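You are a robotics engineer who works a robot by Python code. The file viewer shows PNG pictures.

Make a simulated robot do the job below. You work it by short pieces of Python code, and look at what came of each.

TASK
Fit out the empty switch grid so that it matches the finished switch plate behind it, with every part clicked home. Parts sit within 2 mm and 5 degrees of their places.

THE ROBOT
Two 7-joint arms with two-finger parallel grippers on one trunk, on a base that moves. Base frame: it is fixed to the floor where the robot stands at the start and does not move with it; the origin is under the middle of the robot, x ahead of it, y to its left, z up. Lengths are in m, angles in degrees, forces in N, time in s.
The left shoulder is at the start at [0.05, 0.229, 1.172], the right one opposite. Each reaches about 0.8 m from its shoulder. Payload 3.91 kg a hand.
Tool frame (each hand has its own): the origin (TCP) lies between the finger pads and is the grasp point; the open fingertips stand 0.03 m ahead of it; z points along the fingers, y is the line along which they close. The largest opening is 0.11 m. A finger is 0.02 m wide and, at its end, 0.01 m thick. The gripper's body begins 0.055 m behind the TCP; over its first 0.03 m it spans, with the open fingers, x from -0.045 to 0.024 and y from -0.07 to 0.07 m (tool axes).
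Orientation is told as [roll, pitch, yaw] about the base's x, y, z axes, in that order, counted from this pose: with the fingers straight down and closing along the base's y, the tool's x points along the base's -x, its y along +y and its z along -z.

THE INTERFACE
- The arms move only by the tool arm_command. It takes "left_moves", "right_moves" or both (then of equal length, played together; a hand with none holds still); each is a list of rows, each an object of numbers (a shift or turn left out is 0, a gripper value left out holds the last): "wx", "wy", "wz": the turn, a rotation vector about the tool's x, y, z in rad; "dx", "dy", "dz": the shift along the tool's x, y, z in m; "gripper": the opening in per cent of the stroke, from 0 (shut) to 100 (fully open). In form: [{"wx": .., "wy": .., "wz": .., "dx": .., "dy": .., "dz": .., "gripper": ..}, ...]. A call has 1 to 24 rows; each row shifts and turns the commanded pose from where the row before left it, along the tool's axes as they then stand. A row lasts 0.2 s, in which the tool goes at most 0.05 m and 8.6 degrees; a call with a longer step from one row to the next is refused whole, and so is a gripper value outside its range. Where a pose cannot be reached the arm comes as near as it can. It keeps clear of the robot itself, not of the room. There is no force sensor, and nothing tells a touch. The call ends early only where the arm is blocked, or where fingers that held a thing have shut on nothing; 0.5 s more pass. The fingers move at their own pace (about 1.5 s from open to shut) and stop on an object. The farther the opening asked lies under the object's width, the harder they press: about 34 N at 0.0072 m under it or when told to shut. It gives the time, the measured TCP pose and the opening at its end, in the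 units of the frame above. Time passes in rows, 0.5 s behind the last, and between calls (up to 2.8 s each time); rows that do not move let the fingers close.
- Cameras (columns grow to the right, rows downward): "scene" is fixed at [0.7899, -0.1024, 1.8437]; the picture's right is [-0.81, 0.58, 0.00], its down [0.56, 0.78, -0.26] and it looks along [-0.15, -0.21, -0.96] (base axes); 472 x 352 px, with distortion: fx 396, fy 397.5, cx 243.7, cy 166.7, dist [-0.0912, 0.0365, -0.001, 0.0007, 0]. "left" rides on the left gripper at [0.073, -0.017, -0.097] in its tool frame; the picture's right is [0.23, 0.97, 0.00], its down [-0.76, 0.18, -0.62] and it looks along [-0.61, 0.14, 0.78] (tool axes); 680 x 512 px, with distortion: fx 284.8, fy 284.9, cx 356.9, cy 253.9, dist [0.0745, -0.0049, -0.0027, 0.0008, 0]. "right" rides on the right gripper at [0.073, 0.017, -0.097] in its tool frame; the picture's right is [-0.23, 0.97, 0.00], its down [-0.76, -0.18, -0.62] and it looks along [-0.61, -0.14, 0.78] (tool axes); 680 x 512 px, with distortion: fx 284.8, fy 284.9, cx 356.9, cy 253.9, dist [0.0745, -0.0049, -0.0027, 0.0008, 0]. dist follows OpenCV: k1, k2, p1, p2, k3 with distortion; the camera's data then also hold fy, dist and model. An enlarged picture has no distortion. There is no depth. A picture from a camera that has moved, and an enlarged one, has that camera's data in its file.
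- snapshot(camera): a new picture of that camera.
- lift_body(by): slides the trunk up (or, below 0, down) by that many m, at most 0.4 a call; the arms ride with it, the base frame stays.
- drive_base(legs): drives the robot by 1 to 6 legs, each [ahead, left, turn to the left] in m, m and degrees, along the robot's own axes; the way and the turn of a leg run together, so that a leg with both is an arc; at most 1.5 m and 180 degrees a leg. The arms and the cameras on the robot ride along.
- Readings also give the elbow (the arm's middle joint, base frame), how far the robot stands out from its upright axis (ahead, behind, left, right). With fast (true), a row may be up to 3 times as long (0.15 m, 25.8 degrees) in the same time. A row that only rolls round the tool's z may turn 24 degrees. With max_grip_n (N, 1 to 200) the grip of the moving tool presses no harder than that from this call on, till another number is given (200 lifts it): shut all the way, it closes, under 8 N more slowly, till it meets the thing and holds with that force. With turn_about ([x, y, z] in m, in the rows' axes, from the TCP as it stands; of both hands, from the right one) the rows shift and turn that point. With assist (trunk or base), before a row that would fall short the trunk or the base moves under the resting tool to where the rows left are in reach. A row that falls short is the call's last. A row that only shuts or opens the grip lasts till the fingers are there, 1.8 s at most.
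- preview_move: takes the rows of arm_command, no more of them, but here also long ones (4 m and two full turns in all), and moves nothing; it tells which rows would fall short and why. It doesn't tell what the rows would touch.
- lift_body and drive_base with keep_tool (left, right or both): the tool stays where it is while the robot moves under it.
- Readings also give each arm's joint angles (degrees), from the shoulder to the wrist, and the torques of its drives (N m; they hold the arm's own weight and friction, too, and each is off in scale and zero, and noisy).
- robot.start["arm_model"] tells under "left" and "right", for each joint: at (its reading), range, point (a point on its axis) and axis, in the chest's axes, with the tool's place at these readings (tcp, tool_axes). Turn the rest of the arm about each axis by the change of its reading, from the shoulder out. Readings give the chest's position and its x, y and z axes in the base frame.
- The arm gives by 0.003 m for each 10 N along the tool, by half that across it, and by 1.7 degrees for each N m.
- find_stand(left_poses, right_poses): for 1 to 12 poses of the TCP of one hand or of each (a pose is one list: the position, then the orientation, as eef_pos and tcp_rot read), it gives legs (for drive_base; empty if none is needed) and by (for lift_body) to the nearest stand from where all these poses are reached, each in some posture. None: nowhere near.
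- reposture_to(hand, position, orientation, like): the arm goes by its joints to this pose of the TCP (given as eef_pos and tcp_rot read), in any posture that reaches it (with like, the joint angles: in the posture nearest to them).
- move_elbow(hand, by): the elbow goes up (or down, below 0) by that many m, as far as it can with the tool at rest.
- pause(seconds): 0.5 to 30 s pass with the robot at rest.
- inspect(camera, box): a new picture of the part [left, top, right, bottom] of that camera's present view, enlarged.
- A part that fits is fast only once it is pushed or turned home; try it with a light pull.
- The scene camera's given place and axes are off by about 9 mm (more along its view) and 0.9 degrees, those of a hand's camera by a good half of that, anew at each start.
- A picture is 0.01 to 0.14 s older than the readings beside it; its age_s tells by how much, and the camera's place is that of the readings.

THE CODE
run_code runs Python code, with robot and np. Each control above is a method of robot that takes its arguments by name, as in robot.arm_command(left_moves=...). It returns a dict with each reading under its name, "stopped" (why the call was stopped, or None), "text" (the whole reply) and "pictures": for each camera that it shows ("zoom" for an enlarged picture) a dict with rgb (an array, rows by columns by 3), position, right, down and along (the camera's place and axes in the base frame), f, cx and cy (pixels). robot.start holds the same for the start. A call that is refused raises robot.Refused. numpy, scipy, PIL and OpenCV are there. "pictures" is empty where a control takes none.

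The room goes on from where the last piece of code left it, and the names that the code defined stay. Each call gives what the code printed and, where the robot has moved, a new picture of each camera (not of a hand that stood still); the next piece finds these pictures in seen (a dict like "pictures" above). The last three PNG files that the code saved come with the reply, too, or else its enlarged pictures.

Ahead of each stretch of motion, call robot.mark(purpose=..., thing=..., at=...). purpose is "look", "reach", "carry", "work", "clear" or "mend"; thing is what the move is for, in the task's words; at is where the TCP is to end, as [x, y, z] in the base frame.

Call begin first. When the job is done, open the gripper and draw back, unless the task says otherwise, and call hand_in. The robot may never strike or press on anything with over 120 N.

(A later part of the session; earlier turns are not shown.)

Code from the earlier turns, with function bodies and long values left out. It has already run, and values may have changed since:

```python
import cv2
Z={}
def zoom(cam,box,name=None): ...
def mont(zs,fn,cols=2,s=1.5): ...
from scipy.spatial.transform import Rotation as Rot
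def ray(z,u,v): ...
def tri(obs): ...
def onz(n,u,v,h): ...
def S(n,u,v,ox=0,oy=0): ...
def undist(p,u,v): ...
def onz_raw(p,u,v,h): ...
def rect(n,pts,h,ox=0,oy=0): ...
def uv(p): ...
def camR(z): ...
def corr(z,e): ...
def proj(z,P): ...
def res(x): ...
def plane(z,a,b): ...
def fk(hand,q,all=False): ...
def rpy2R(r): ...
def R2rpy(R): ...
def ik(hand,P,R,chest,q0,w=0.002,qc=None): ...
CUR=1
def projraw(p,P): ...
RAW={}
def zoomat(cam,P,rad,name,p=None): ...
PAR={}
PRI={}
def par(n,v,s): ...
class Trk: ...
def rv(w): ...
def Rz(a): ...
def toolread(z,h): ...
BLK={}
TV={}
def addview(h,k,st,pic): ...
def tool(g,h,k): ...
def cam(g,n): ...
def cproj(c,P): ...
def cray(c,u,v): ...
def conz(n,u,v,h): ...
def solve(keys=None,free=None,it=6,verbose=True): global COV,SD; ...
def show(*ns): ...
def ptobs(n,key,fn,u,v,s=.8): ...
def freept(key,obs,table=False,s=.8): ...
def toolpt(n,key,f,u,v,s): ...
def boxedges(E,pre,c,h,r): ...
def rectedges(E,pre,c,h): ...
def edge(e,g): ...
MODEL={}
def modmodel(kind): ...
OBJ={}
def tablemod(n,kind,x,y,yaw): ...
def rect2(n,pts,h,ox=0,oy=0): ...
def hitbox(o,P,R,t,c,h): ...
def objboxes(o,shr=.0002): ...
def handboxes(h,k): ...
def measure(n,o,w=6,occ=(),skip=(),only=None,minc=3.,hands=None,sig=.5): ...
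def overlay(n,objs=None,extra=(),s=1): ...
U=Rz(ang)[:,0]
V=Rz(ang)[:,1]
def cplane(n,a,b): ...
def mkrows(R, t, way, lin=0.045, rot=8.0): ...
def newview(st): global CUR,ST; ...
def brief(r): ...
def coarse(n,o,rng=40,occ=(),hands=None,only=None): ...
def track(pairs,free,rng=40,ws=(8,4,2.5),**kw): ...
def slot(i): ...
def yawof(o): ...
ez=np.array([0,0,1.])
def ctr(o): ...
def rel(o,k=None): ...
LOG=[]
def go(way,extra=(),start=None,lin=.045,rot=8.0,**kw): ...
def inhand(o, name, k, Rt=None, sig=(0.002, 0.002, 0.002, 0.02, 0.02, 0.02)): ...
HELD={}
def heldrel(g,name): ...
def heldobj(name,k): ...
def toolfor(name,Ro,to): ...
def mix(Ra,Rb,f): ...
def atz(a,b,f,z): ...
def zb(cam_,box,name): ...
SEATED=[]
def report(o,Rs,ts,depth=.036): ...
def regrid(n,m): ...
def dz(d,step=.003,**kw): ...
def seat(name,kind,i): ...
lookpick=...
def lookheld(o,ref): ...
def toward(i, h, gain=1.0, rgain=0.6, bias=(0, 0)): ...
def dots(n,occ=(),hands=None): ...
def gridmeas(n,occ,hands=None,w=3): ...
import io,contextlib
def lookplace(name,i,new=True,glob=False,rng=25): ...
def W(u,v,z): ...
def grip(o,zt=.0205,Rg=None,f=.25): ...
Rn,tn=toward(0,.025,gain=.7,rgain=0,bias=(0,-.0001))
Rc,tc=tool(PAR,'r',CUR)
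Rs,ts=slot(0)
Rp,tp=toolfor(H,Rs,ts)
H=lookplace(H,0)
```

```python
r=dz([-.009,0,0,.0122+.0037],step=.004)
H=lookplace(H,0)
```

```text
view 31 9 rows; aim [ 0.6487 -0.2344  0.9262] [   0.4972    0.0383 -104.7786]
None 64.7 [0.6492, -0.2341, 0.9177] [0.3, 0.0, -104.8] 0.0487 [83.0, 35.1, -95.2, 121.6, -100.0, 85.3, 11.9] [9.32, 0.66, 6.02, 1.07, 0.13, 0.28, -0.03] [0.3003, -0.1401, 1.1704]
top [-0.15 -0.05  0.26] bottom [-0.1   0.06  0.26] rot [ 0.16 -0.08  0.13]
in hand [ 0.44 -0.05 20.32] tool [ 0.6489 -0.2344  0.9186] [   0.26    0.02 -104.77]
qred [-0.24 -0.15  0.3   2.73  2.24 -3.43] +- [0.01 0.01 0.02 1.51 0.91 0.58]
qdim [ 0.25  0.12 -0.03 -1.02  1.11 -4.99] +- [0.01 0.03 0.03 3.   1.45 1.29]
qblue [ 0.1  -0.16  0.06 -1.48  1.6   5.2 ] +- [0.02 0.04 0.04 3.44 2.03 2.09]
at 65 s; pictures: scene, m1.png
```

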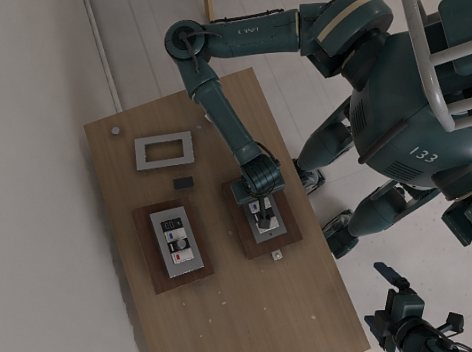

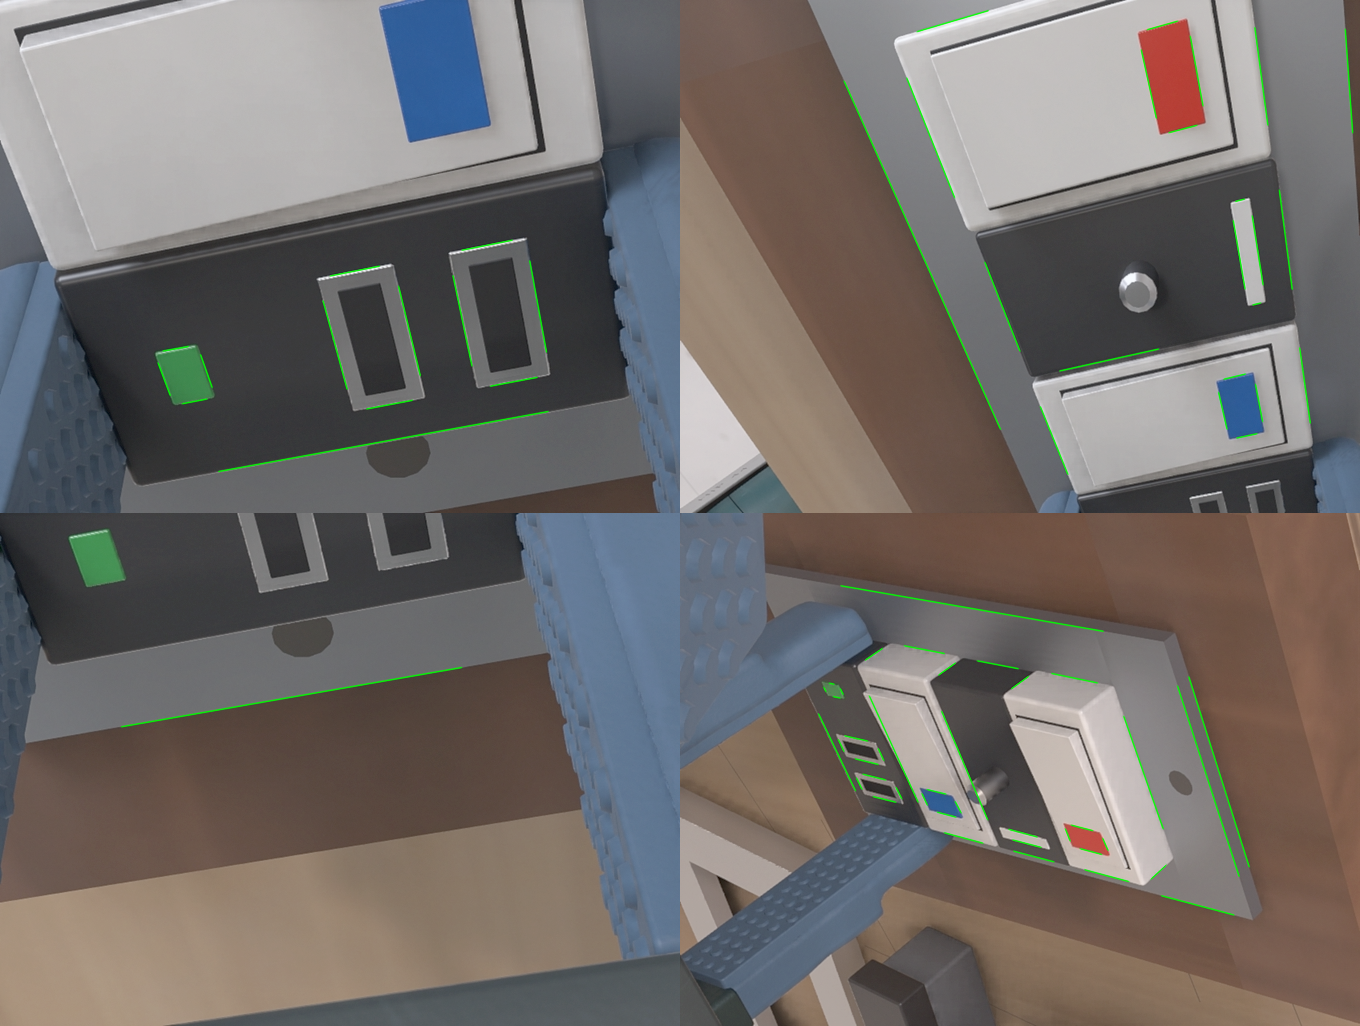

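```python
seat('usb','usb',0)
Rc,tc=tool(PAR,'r',CUR);tc=tc+ez*.0037
pr=OBJ['frame'][1](PAR)[1];Rg=rpy2R([0,0,yawof('frame')-90])
t1=tc+ez*.028;rows1=[{'gripper':58}]+mkrows(Rc,tc,[(Rc,t1,95)])
way=[(mix(Rc,Rg,.1),atz(t1,pr,.1,.96),95),(mix(Rc,Rg,.92),atz(t1,pr,.93,.945),None),(Rg,pr+ez*.065,None,.02)]
pv=robot.preview_move(right_moves=rows1+mkrows(Rc,t1,way+[(Rg,pr+ez*.02,None)]))['text'];print(pv)
if pv.startswith('every'):
    robot.mark(purpose='clear',thing='USB socket module',at=t1.tolist())
    brief(robot.arm_command(right_moves=rows1))
    robot.mark(purpose='reach',thing='cover frame',at=(pr+ez*.021).tolist())
    r=go(way,start=(Rc,t1),rot=8.4)
    lookpick(['frame','blank'])
```

```text
every row is in reach
None 65.8 [0.6505, -0.2339, 0.9488] [0.3, -0.3, -104.7] 0.1035 [86.0, 35.0, -92.2, 122.1, -95.3, 88.3, 11.9] [7.54, -0.2, 4.18, 0.29, -0.02, -0.02, -0.04] [0.3003, -0.1394, 1.172]
view 32 11 rows; aim [ 0.7704 -0.4801  0.9173] [  0.       0.     -26.7961]
None 68.5 [0.769, -0.4802, 0.9178] [-0.1, -0.1, -27.1] 0.1035 [83.8, 61.3, -93.2, 95.7, -94.0, 81.7, -118.3] [7.46, 0.41, 4.62, -0.01, 0.02, 0.08, -0.05] [0.3002, -0.1393, 1.1717]
r32_frame frame (0, 0); r32_blank blank (2, -3); N 6 res 26 med 0.42 >3: 0
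rel [-0.18  0.48 65.17] tool [ 0.77   -0.4804  0.9175] [ -0.    -0.07 -27.12]
at 68 s; pictures: scene, right, m1.png
```

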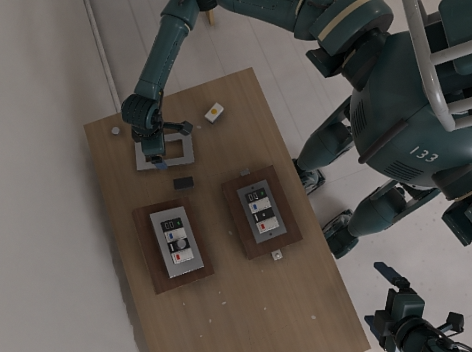

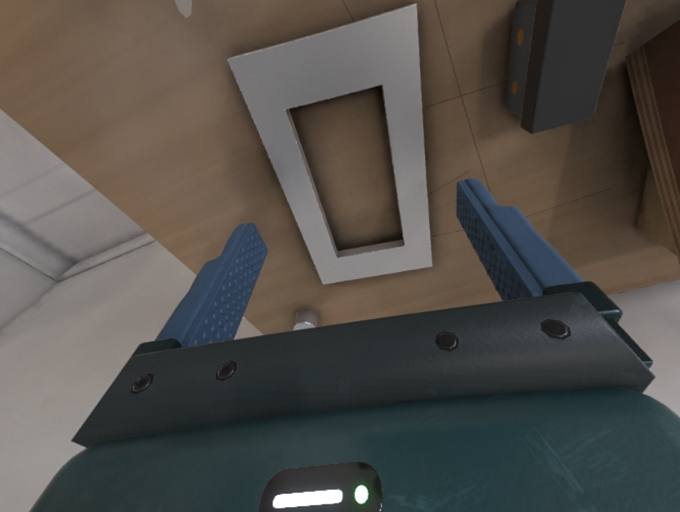

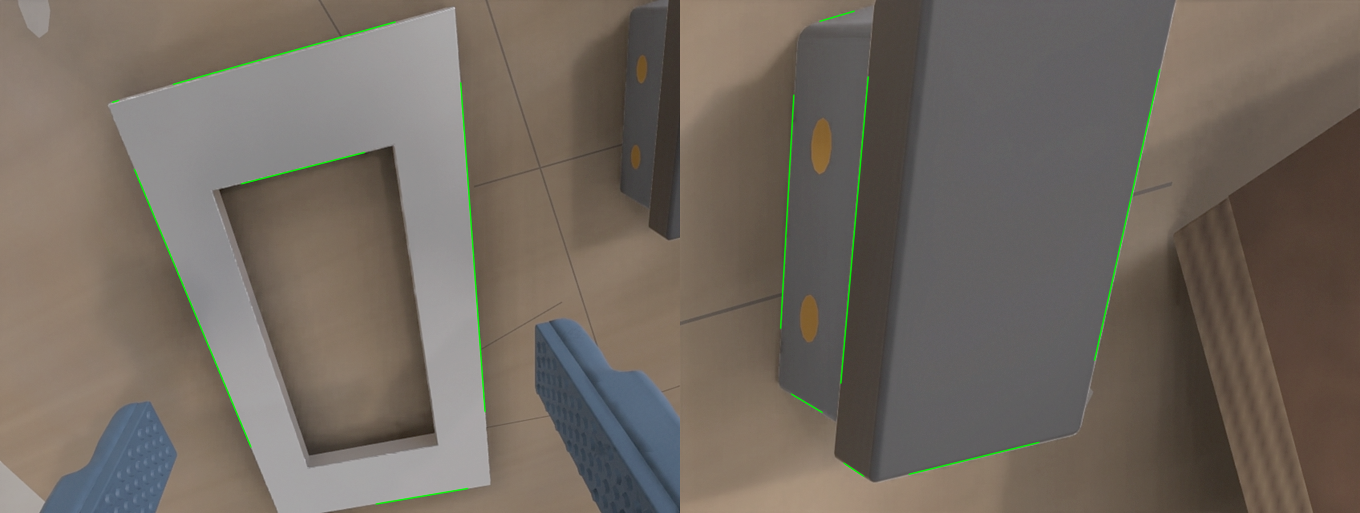

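```python
zb('scene',[135,170,305,290],'both');zb('scene',[228,175,300,247],'grid')
r=grip('frame',zt=.021,f=.5)
k=CUR;inhand('frame','frame0',k);o=heldobj('frame0',k)
print(projraw(RAW['right'],[OBJ['frame'][1](PAR)[1]+OBJ['frame'][1](PAR)[0]@np.array([a*.044,b*.076,0]) for a in(-1,1) for b in(-1,1)]))
mont([Z['s32_both'],Z['s32_grid']],'m1.png',s=1.5)
```

```text
view 33 5 rows; aim [ 0.7704 -0.4801  0.8733] [  0.       0.     -26.7961]
None 70.7 [0.7707, -0.4789, 0.8734] [-0.1, 0.1, -26.5] 0.0875 [80.6, 59.7, -96.8, 93.3, -95.8, 75.5, -119.0] [7.88, 1.18, 4.66, 0.61, -0.14, 0.05, 0.13] [0.3002, -0.1393, 1.1725]
[[318.0307 330.9683]
 [175.3556  56.4677]
 [453.299  312.4214]
 [449.5112 -27.5576]]
at 71 s; pictures: scene, right, m1.png
```

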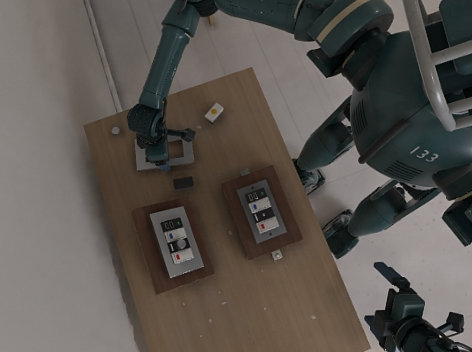

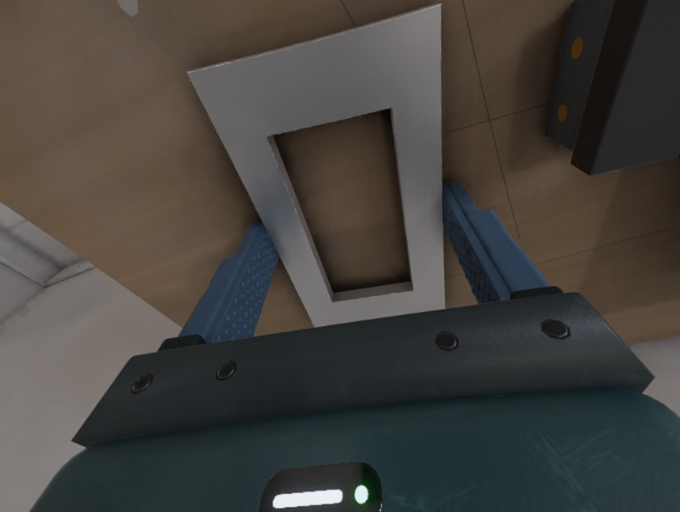

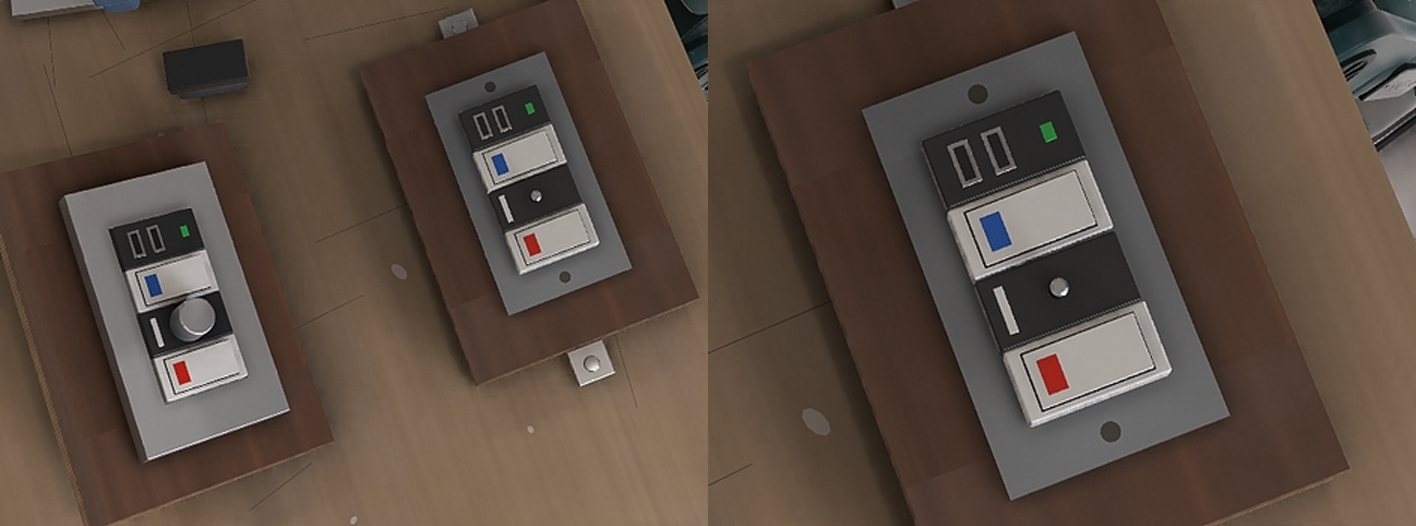

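```python
par('fw',[.008],.002)
rectedges(MODEL['frame'][0],'j',lambda g:[0,0,-g['fw'][0]],lambda g:g['fd'][3:5]/2)
for s in(-1,1):
    MODEL['frame'][1].append((lambda g,s=s:[s*(g['fd'][0]+g['fd'][3])/4,0,-g['fw'][0]/2],lambda g:np.array([(g['fd'][0]-g['fd'][3])/4,g['fd'][1]/2,g['fw'][0]/2])))
    MODEL['frame'][1].append((lambda g,s=s:[0,s*(g['fd'][1]+g['fd'][4])/4,-g['fw'][0]/2],lambda g:np.array([g['fd'][0]/2,(g['fd'][1]-g['fd'][4])/4,g['fw'][0]/2])))
    MODEL['frame'][1].append((lambda g,s=s:[s*(g['fd'][0]/2-.002),0,-.006],lambda g:np.array([.002,g['fd'][1]/2,.006])))
    MODEL['frame'][1].append((lambda g,s=s:[0,s*(g['fd'][1]/2-.002),-.006],lambda g:np.array([g['fd'][0]/2,.002,.006])))
def fskip(n,o):
    R,t=OBJ[o][1](PAR);c=R.T@(cam(PAR,n)[1]-t);sk=[]
    for ax in(0,1):
        for s in(-1,1):
            d=c[1-ax]*s-PAR['fd'][3+1-ax]/2
            if d>-.008: sk.append(f'j{ax}{s:+d}')
    if n[0]=='r' and Z[n]['view']>30: sk+=['o0+1','o2']
    return tuple(sk)
def fzooms(): return [zb('right',[180,0,450,150],'f1'),zb('right',[255,95,415,215],'f2'),zb('right',[290,205,455,330],'f3')]
ns=fzooms();zoomat('right',ctr('blank'),.036,'blank');track([('r33_blank','blank')],['vr33'])
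track([(n,o) for n in ns],['hframe0'],skip=('j','o0+1','o2'),rng=20)
for w in(6,3):
    for n in ns: measure(n,o,w,skip=fskip(n,o))
    for n in('s_frame','l_frame','r1_frame','l1_frame','r3_frame','r32_frame'): measure(n,'frame',min(w,4),skip=fskip(n,'frame'))
    solve([q for q in BLK if q[2] in(o,'frame') or q[1] in('r32_blank','r33_blank')],['hframe0','fd','fw','oframe','vr32','vr33'])
show('fd','fw');R,t=heldrel(PAR,'frame0');print(t*1000,np.degrees(Rot.from_matrix(R@np.array([[0,1,0],[1,0,0],[0,0,-1.]])).as_rotvec()));report(o,*OBJ['frame'][1](PAR),.008)
mont([overlay(n) for n in ns+['r3_frame']],'m1.png',s=1)
```

```text
r33_blank blank (-1, -4); N 6 res 12 med 0.45 >3: 0
r33_f1 frame0@33 (3, 0); r33_f2 frame0@33 (5, -1); r33_f3 frame0@33 (3, -4); N 6 res 14 med 0.16 >3: 0
N 27 res 154 med 0.23 >3: 1
N 27 res 148 med 0.24 >3: 0
fd [ 87.86 151.73  12.26  51.06 102.22] +- [0.07 0.12 0.08 0.08 0.13]
fw [7.92] +- [0.13]
[-0.7521 -0.0551 21.6799] [-0.2025 -0.1492  0.3397]
top [ 0.27 -0.29 -0.36] bottom [ 0.29 -0.29 -0.36] rot [-0.06 -0.12  0.01]
at 71 s; pictures: m1.png
```

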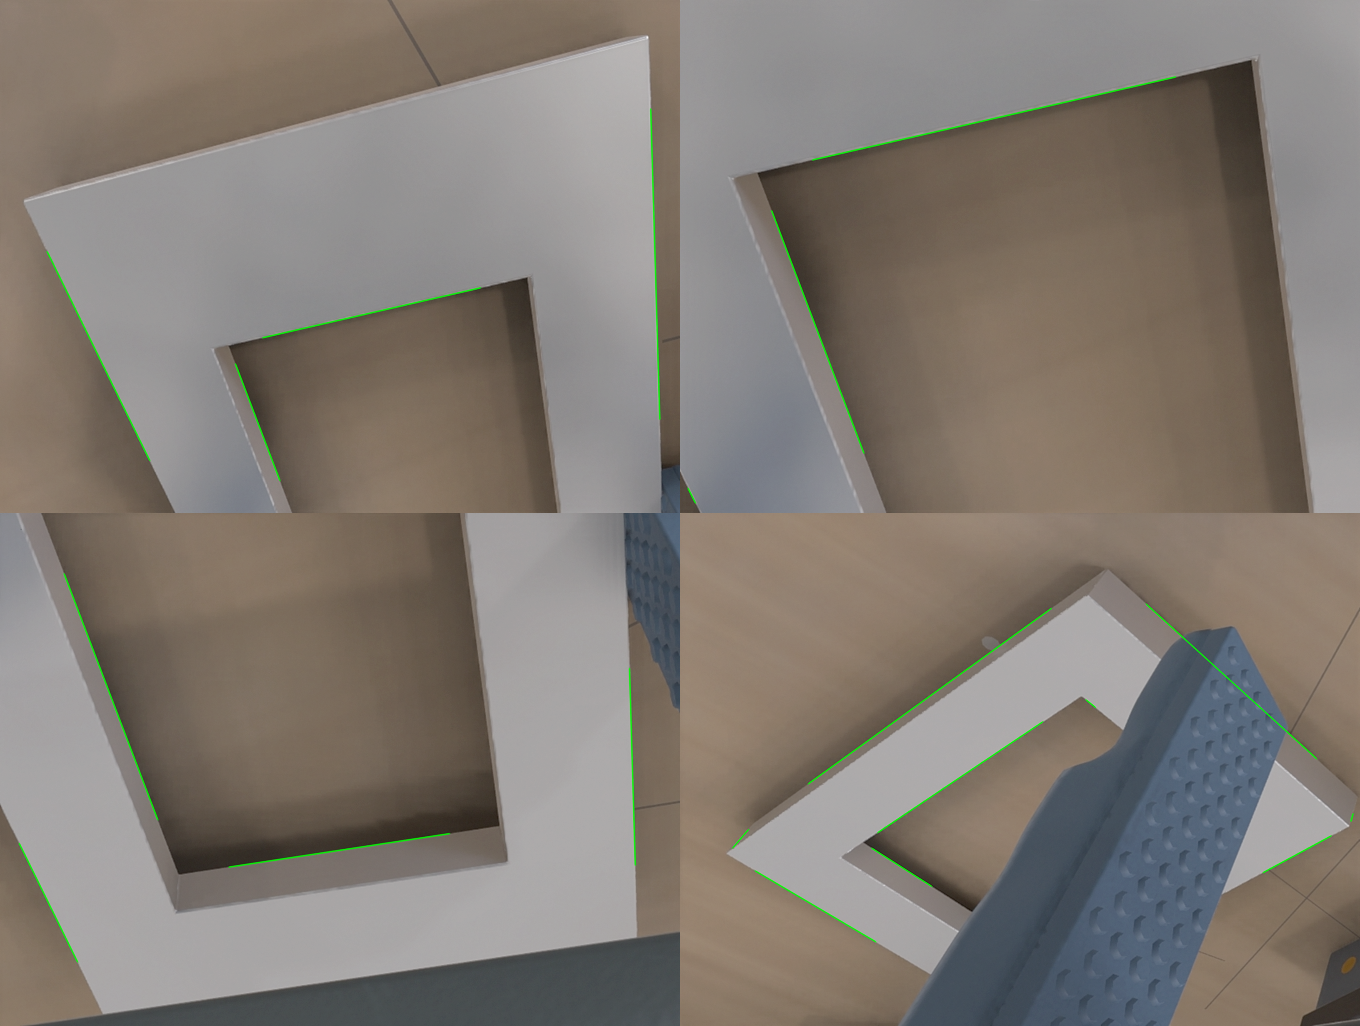

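```python
def fseat(): R,t=OBJ['grid'][1](PAR);return R,t+ez*PAR['fw'][0]
H='frame0';Rs,ts=fseat();Rp,tp=toolfor(H,Rs,ts);Rc,tc=tool(PAR,'r',CUR);aim=LOG[-1][1];Rc,tc=mix(Rc,aim[0],.5),(tc+aim[1])/2
robot.mark(purpose='carry',thing='cover frame',at=tp.tolist())
r=go([(Rc,tc+ez*.02,None),(Rc,atz(tc,tp,.02,.928),None),(mix(Rc,Rp,.2),atz(tc,tp,.2,.965),None),(mix(Rc,Rp,.95),atz(tc,tp,.97,.965),None),(Rp,tp+ez*.026,None,.013)],start=(Rc,tc),rot=8.4)
def lookframe(name,glob=False):
    k=CUR;nn=f'{name.split("#")[0]}#{k}';R,t=heldrel(PAR,name);par('h'+nn,np.zeros(6),[.0005,.0002,.001,.003,.01,.003]);HELD[nn]=(HELD[name][0],R,t);name=nn
    o=heldobj(name,k);occ=[o]+SEATED;hs=[('r',k),('l',k)];ns=fzooms();d=zb('left',[205,185,335,283],'grid')
    with contextlib.redirect_stdout(io.StringIO()):
        track([(n,s) for n,s in((ns[1],'Sred'),(ns[2],'Sblue'))],[f'vr{k}'],occ=occ,rng=25,skip=('b',))
        track([(d,'Sred')],[f'vl{k}'],occ=occ,hands=hs,rng=8,skip=('b',)) if False else None
        Rl_,tl_=tool(PAR,'l',LV[0]);e=PAR[f'vl{k}'];e[:3]=tl_-TV['l',k][1];e[3:]=Rot.from_matrix(Rl_@TV['l',k][0].T).as_rotvec()
        for w in(7,4,2.5):
            for n in ns:
                measure(n,o,w,skip=fskip(n,o),occ=SEATED)
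                for s in SEATED: measure(n,s,w,occ=occ,skip=('b',))
            measure(d,o,w,skip=fskip(d,o),hands=hs,occ=SEATED);gridmeas(d,occ,hs,w);measure(d,'wood',w,occ=occ,hands=hs)
            for s in SEATED: measure(d,s,w,occ=occ,skip=('b',),hands=hs)
            solve([q for q in BLK if q[1] in ns+[d] or q[2] in SEATED],['h'+name,f'vr{k}',f'vl{k}','qusb'])
    if glob: solve()
    report(o,*fseat(),.008);R,t=heldrel(PAR,name);print('in hand',(t*1000).round(2),np.degrees(Rot.from_matrix(R@np.array([[0,1,0],[1,0,0],[0,0,-1.]])).as_rotvec()),'tool',tool(PAR,'r',k)[1],R2rpy(tool(PAR,'r',k)[0]).round(2));show('qusb')
    mont([overlay(n) for n in ns+[d]],'m1.png',s=1);return name
LV=[29]
# the wooden box's top edges, as a reference for the left camera
par('wd',[.06,.1,-.004],[.01,.01,.0002]);E={};rectedges(E,'w',lambda g:[0,0,g['wd'][2]],lambda g:g['wd'][:2]);MODEL['wood']=(E,[]);OBJ['wood']=('wood',OBJ['grid'][1])
Rg_,tg_=OBJ['grid'][1](PAR);PAR['wd'][:2]=np.abs(Rg_.T@(conz('l1_grid',372,946-513,tg_[2]-.004)-tg_))[:2]
for n in('l1_grid','l2_grid','r1_grid'): measure(n,'wood',4)
solve([q for q in BLK if q[2]=='wood'],['wd']);show('wd')
H=lookframe(H)
```

```text
view 34 13 rows; aim [ 0.6593 -0.1966  0.9416] [  -0.2021    0.1498 -104.4514]
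None 73.9 [0.659, -0.1968, 0.9408] [-0.3, 0.0, -104.5] 0.0875 [85.6, 27.5, -93.1, 116.0, -95.4, 87.0, 13.2] [8.23, 0.56, 4.77, 0.61, -0.03, -0.07, -0.04] [0.3002, -0.1394, 1.172]
N 3 res 18 med 0.17 >3: 1
wd [69.89 99.94 -4.05] +- [0.1  0.07 0.08]
top [-0.53  0.6  26.13] bottom [-0.56  0.59 26.13] rot [-0.08  0.25 -0.14]
in hand [-0.73 -0.08 21.68] [-0.1554 -0.1516  0.3591] tool [ 0.659  -0.1959  0.9417] [  -0.41    0.07 -104.57]
qusb [-0.18 -0.08  0.83 -1.13 -0.18  2.79] +- [0.05 0.11 0.12 4.75 4.29 3.73]
at 74 s; pictures: scene, right, m1.png
```

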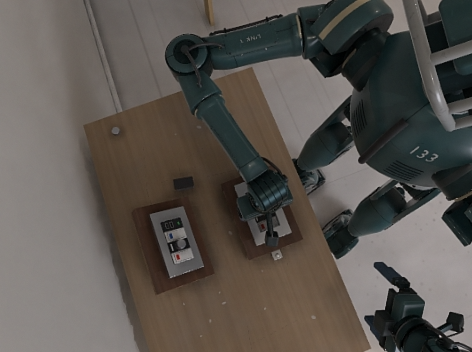

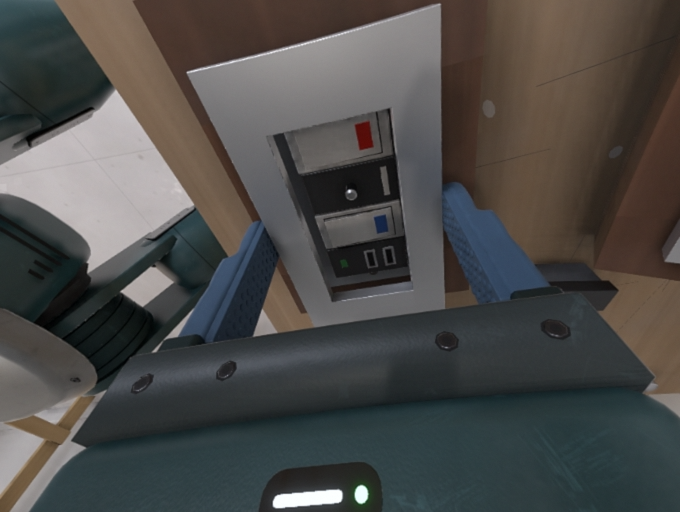

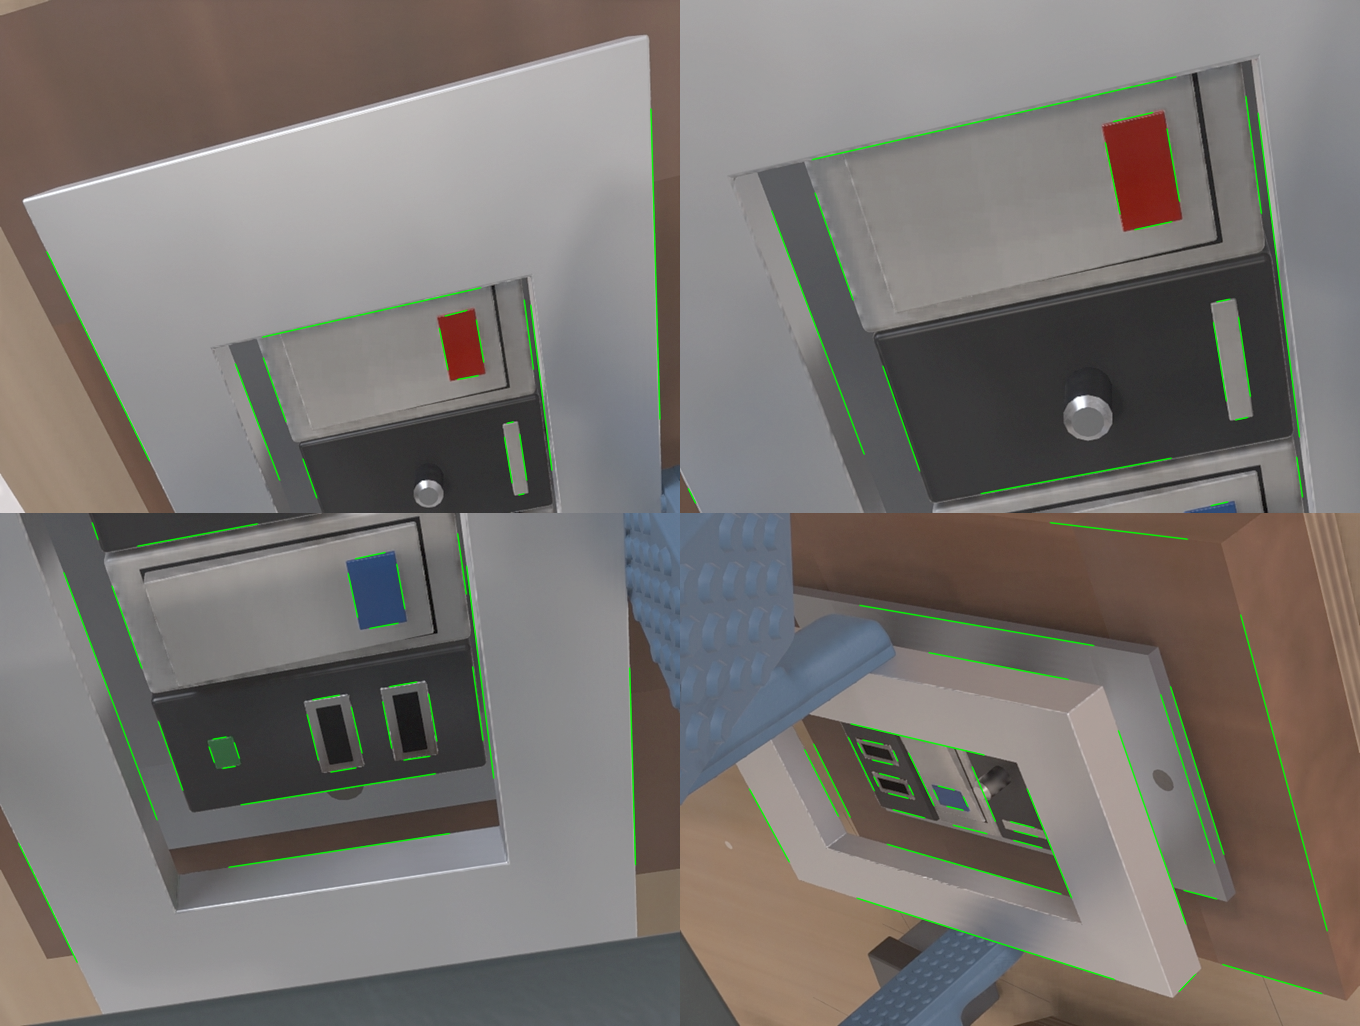

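```python
def ortho(n,h,u0,u1,v0,v1,res=.0001):
    R,t=OBJ['grid'][1](PAR);uu,vv=np.meshgrid(np.arange(u0,u1,res),np.arange(v1,v0,-res))
    P=t+uu.reshape(-1,1)*R[:,0]+vv.reshape(-1,1)*R[:,1]+ez*h;q=cproj(cam(PAR,n),P).astype(np.float32)
    return cv2.remap(Z[n]['rgb'],q[:,0].reshape(uu.shape),q[:,1].reshape(uu.shape),cv2.INTER_CUBIC)
d2=zb('left',[225,200,325,275],'grid2')
ims=[]
for n in('l30_grid','l31_grid','l34_grid2','r30_held','r31_held','r34_f3'):
    im=ortho(n,.0122,-.02,.026,-.055,-.002);im=(255*np.clip(im/np.percentile(im,97),0,1)**.6).astype(np.uint8)
    for v in(-.0381-.0075,-.0381+.0075): y=int(round((-.002-v)/.0001));im[y,::3]=[255,255,0]
    ims.append(im)
mont(ims,'m1.png',cols=3,s=1)
for ns_,hs in((('l30_grid','r30_held'),30),(('l31_grid','r31_held'),31),(('l34_grid2','r34_f3'),34)):
    seat(f'u{hs}','usb',0);SEATED.pop();PAR[f'qu{hs}'][2]=.0005;PRI[f'qu{hs}'][1][3:]=.004
    for w in(5,2.5):
        for n in ns_: measure(n,f'Su{hs}',w,only=('p','m'),hands=[('r',hs),('l',hs)],occ=[f'{H}@34'] if hs==34 else [])
        solve([q for q in BLK if q[2]==f'Su{hs}'],[f'qu{hs}'])
    show(f'qu{hs}')
    for q in [q for q in BLK if q[2]==f'Su{hs}']: del BLK[q]
```

```text
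N 6 res 48 med 0.28 >3: 0
N 6 res 48 med 0.23 >3: 0
qu30 [-0.29 -0.02  0.89 -0.69 -3.4  -0.24] +- [0.02 0.05 0.07 3.   2.72 1.96]
N 6 res 48 med 0.23 >3: 0
N 6 res 48 med 0.27 >3: 0
qu31 [-0.15 -0.04  0.28 -0.74 -0.32  1.63] +- [0.02 0.05 0.07 3.   2.71 1.95]
N 6 res 40 med 0.32 >3: 1
N 6 res 40 med 0.36 >3: 0
qu34 [-0.17 -0.    0.94 -2.84  0.53  1.29] +- [0.03 0.09 0.08 3.41 3.2  2.94]
at 74 s; pictures: m1.png
```

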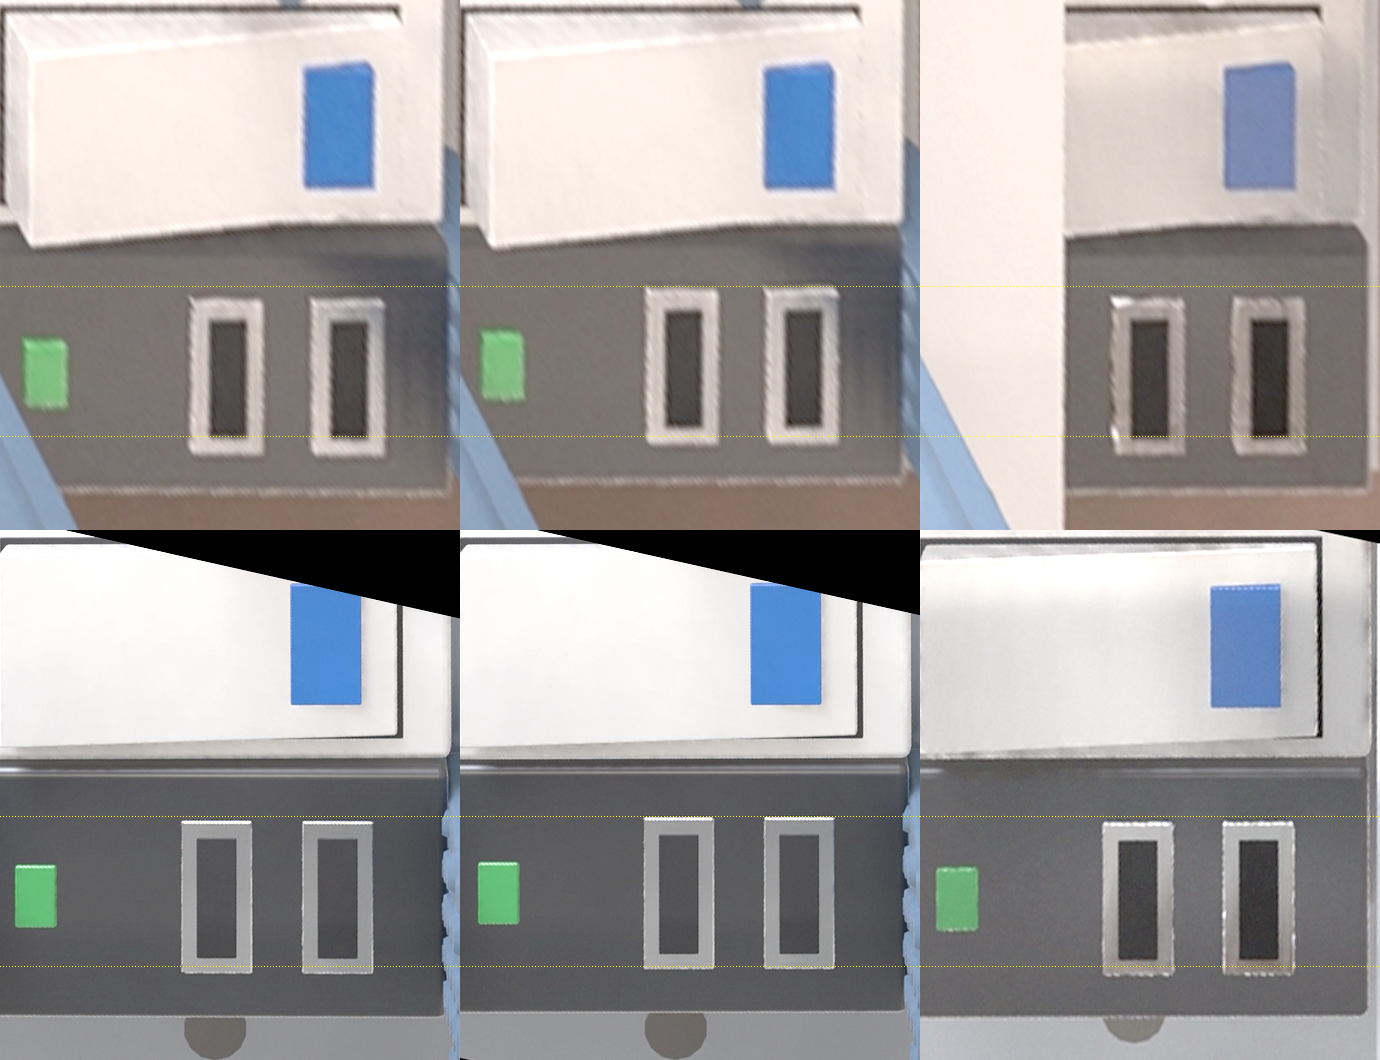

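```python
def perview(nm,kind,i,ns_,k,occ,only=None):
    seat('tmp',kind,i);SEATED.pop();PAR['qtmp']=PAR['q'+nm].copy();PRI['qtmp'][1][3:5]=.006
    hs=[('r',k),('l',k)]
    for w in(4,2.5):
        for n in ns_: measure(n,'Stmp',w,skip=('b',),only=only,hands=hs,occ=[x for x in occ if x!='S'+nm])
        solve([q for q in BLK if q[2]=='Stmp'],['qtmp'],verbose=False)
    print(nm,k,(PAR['qtmp']*1000).round(2),(SD['qtmp']*1000).round(2))
    for q in [q for q in BLK if q[2]=='Stmp']: del BLK[q]
for nm,kind,i,k0 in(('red','rocker',3,13),('dim','dim',2,20),('blue','rocker',1,27)):
    for k in range(k0,35):
        ns_=[n for n in(f'r{k}_g1',f'r{k}_held',f'r{k}_f2',f'r{k}_f3',f'l{k}_grid') if n in Z]
        if f'l{k}_grid' not in Z: continue
        occ=[o for o in OBJ if o.endswith(f'@{k}')]+[s for s,kk in(('Sred',11),('Sdim',18),('Sblue',25),('Susb',32)) if k>=kk]
        perview(nm,kind,i,ns_,k,occ)
```

```text
red 13 [-0.23 -0.15  0.3   1.9   3.37 -2.99] [0.03 0.04 0.06 3.88 2.8  1.71]
red 14 [-0.24 -0.16  0.3   1.63  2.12 -3.16] [0.03 0.04 0.06 3.97 2.83 1.8 ]
red 15 [-0.24 -0.16  0.31  1.37  2.01 -3.23] [0.02 0.04 0.06 3.88 2.67 1.73]
red 16 [-0.24 -0.14  0.32  1.15  0.71 -1.98] [0.02 0.04 0.05 3.92 2.28 1.79]
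red 17 [-0.24 -0.14  0.32  1.14  1.13 -2.33] [0.02 0.04 0.05 3.92 2.27 1.81]
red 20 [-0.24 -0.14  0.29  1.94  1.51 -3.54] [0.04 0.05 0.07 4.56 3.51 2.73]
red 21 [-0.24 -0.14  0.29  2.07  1.49 -3.7 ] [0.04 0.05 0.07 4.45 3.42 2.52]
red 22 [-0.25 -0.14  0.3   1.81  1.41 -3.61] [0.03 0.05 0.07 4.41 3.4  2.46]
red 23 [-0.23 -0.15  0.3   2.36  1.33 -2.63] [0.03 0.04 0.07 4.18 3.2  2.09]
red 24 [-0.23 -0.15  0.3   2.4   1.82 -2.7 ] [0.03 0.04 0.07 4.18 3.19 2.09]
red 27 [-0.24 -0.16  0.3   1.18  1.67 -2.85] [0.03 0.04 0.07 5.25 3.4  2.32]
red 28 [-0.23 -0.17  0.29  1.01  1.44 -2.79] [0.03 0.04 0.07 5.21 3.3  2.14]
red 29 [-0.24 -0.16  0.3   0.99  1.05 -3.55] [0.03 0.04 0.06 5.19 3.25 2.04]
red 30 [-0.24 -0.16  0.3   1.37  1.83 -3.82] [0.03 0.03 0.06 5.14 3.17 1.92]
red 31 [-0.24 -0.16  0.3   1.5   1.88 -3.49] [0.03 0.03 0.06 5.13 3.14 1.9 ]
red 34 [-0.24 -0.13  0.48  2.12  0.59 -0.67] [0.03 0.1  0.22 5.71 4.95 4.16]
dim 20 [ 0.25 -0.07 -0.1   0.54 -1.5  -1.32] [0.04 0.06 0.08 5.22 3.6  2.58]
dim 21 [ 0.24 -0.   -0.09 -0.78 -0.86 -0.86] [0.03 0.06 0.08 5.12 3.41 2.34]
dim 22 [ 0.23 -0.02 -0.11 -0.73 -1.74 -0.63] [0.03 0.06 0.07 5.05 3.3  2.31]
dim 23 [ 0.26  0.09 -0.09  0.76 -1.2  -2.56] [0.02 0.05 0.07 4.84 2.67 1.95]
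dim 24 [ 0.26  0.07 -0.1   0.27 -0.66 -3.2 ] [0.02 0.05 0.07 4.89 2.65 1.86]
dim 27 [ 0.27  0.15 -0.01 -0.68  1.85 -5.03] [0.04 0.07 0.08 5.15 3.63 3.39]
dim 28 [ 0.25  0.14 -0.01 -0.58  1.43 -6.13] [0.04 0.07 0.08 5.1  3.58 3.26]
dim 29 [ 0.25  0.14 -0.02 -0.04  1.65 -6.32] [0.04 0.07 0.08 5.07 3.53 3.17]
dim 30 [ 0.25  0.15 -0.04  0.01  1.22 -5.84] [0.04 0.07 0.08 5.06 3.5  3.21]
dim 31 [ 0.25  0.16 -0.02 -0.09  1.24 -5.88] [0.04 0.07 0.08 5.05 3.49 3.21]
dim 34 [ 0.25  0.02 -0.15  2.71 -3.02 -4.01] [0.03 0.07 0.1  4.91 3.6  2.57]
blue 27 [ 0.1  -0.16  0.08 -0.64  1.2   4.62] [0.04 0.05 0.07 4.78 3.39 2.53]
blue 28 [ 0.09 -0.15  0.08 -0.69  1.14  4.59] [0.03 0.04 0.07 4.44 3.17 2.18]
blue 29 [ 0.09 -0.15  0.1  -0.94  1.52  3.71] [0.03 0.04 0.07 4.38 2.97 2.12]
blue 30 [ 0.1  -0.17  0.1  -1.85  2.11  7.28] [0.02 0.07 0.07 4.79 2.8  3.09]
blue 31 [ 0.09 -0.14  0.11 -0.72  1.57  7.06] [0.02 0.06 0.06 4.7  2.63 2.85]
blue 34 [ 0.11 -0.04  0.21 -2.63  2.96  4.28] [0.03 0.09 0.11 4.34 3.94 3.6 ]
at 74 s; pictures: none, as the robot has not moved
```

```python
def ftoward(h,gain=1.,rgain=0,bias=(0,0)):
    Rs,ts=fseat();Ro,to=OBJ[f'{H}@{CUR}'][1](PAR);bot=to-.008*Ro[:,2];Rn=mix(Ro,Rs,rgain)
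    bn=atz(bot,ts+U*bias[0]+V*bias[1],gain,ts[2]+h-.008);return toolfor(H,Rn,bn+.008*Rn[:,2])
Rn,tn=ftoward(.0145,gain=.7,bias=(0,-.0001))
r=go([(Rn,tn+ez*.006,None),(Rn,tn,None,.0031)])
H=lookframe(H)
```

```text
view 35 3 rows; aim [ 0.6593 -0.1964  0.9301] [  -0.4085    0.0701 -104.5697]
None 75.0 [0.659, -0.1977, 0.9292] [-0.3, -0.1, -104.4] 0.0875 [85.6, 27.5, -95.3, 115.7, -96.4, 85.0, 13.0] [7.94, -0.36, 4.54, 0.25, 0.01, -0.04, 0.06] [0.3003, -0.1394, 1.172]
top [ 0.18 -0.78 14.05] bottom [ 0.13 -0.81 14.05] rot [-0.17  0.29 -0.11]
in hand [-0.79 -0.07 21.72] [-0.0891 -0.1642  0.3533] tool [ 0.6594 -0.1973  0.9297] [  -0.38   -0.01 -104.55]
qusb [-0.16 -0.05  0.85 -2.67 -0.19  2.51] +- [0.03 0.07 0.07 3.44 3.04 2.71]
at 75 s; pictures: scene, right, m1.png
```

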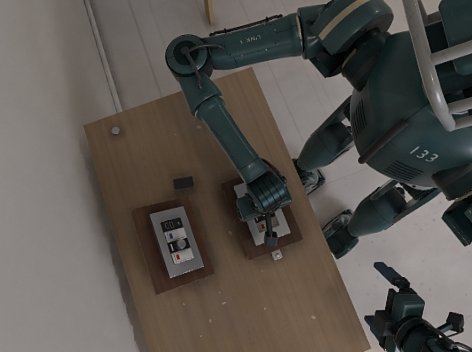

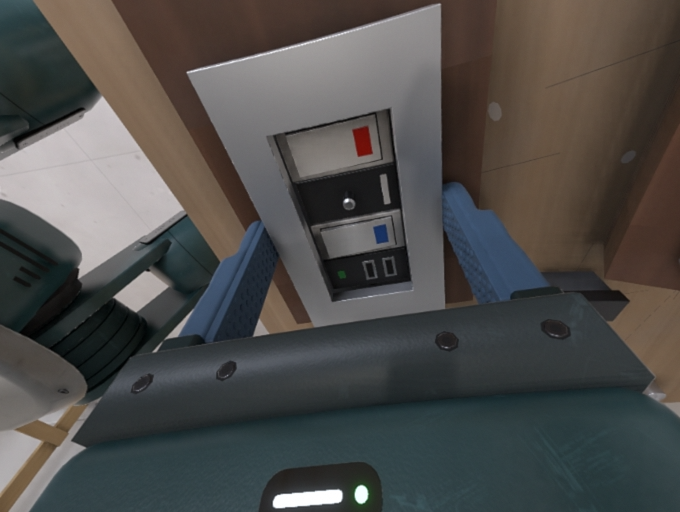

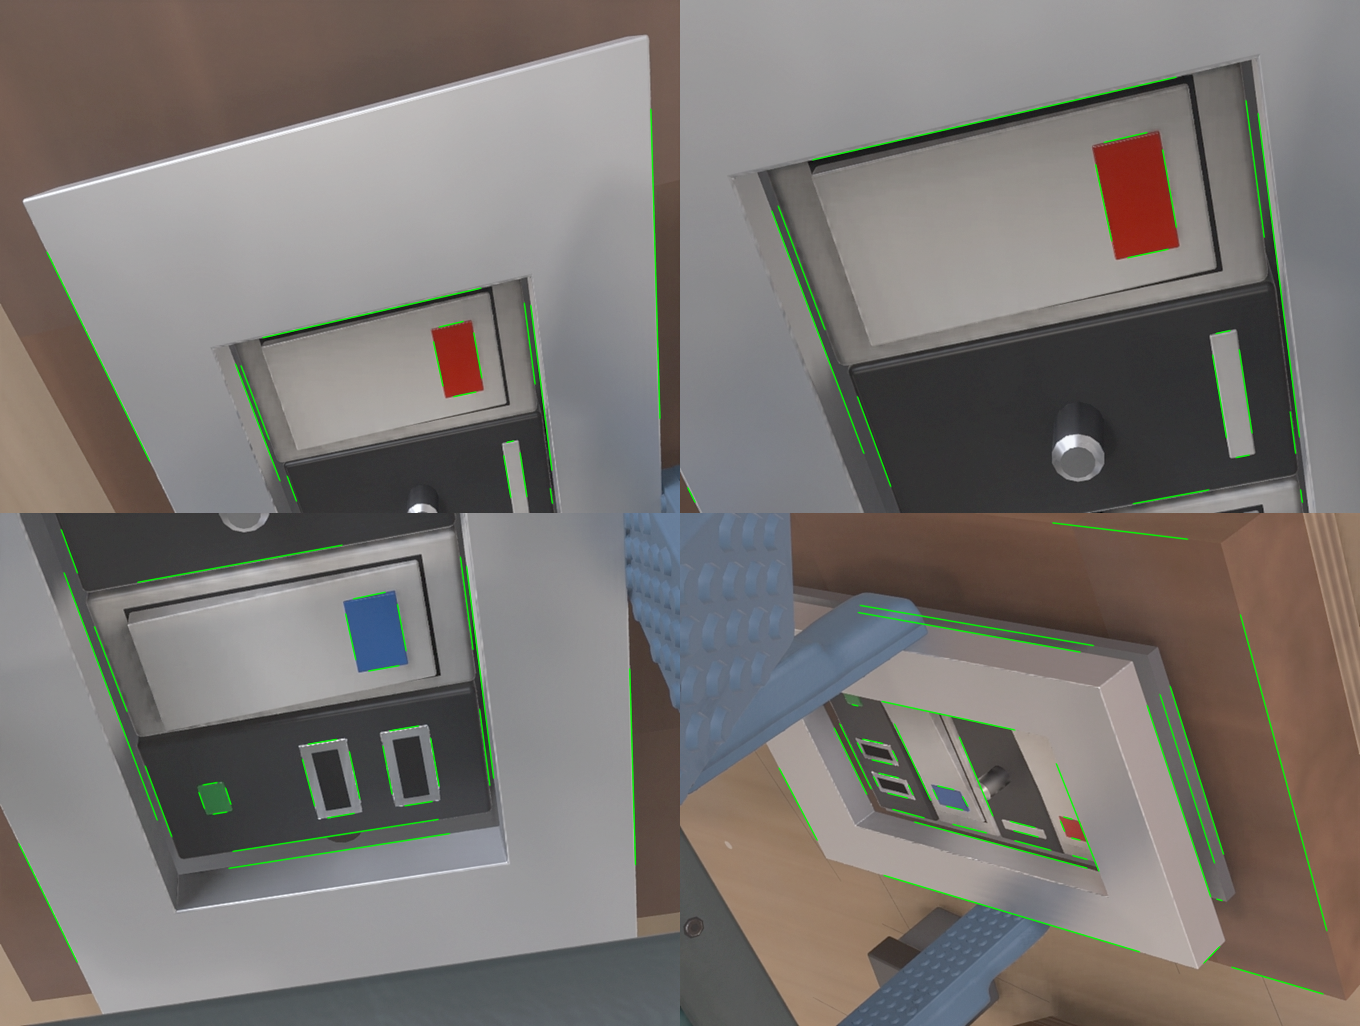

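```python
Rc,tc=tool(PAR,'r',CUR)
r=go([(Rc,tc+W(0,.0004,-.0004),None),(Rc,tc+W(0,.0004,-.005),None,.0024)])
H=lookframe(H)
```

```text
view 36 3 rows; aim [ 0.6595 -0.1969  0.9247] [  -0.3821   -0.0085 -104.5504]
None 75.9 [0.6594, -0.1976, 0.9242] [-0.3, 0.0, -104.5] 0.0875 [85.1, 27.3, -95.7, 115.3, -97.0, 84.6, 12.9] [7.84, 0.71, 4.65, 0.44, -0.14, -0.1, 0.1] [0.3002, -0.1393, 1.172]
top [0.28 0.4  9.62] bottom [0.24 0.4  9.62] rot [-0.02  0.26  0.07]
in hand [-0.71 -0.08 21.6 ] [-0.1252 -0.1195  0.3496] tool [ 0.6597 -0.1963  0.9252] [  -0.38    0.1  -104.37]
qusb [-0.17 -0.04  0.84 -3.44 -0.6   2.58] +- [0.02 0.06 0.06 2.92 2.6  2.33]
at 76 s; pictures: scene, right, m1.png
```

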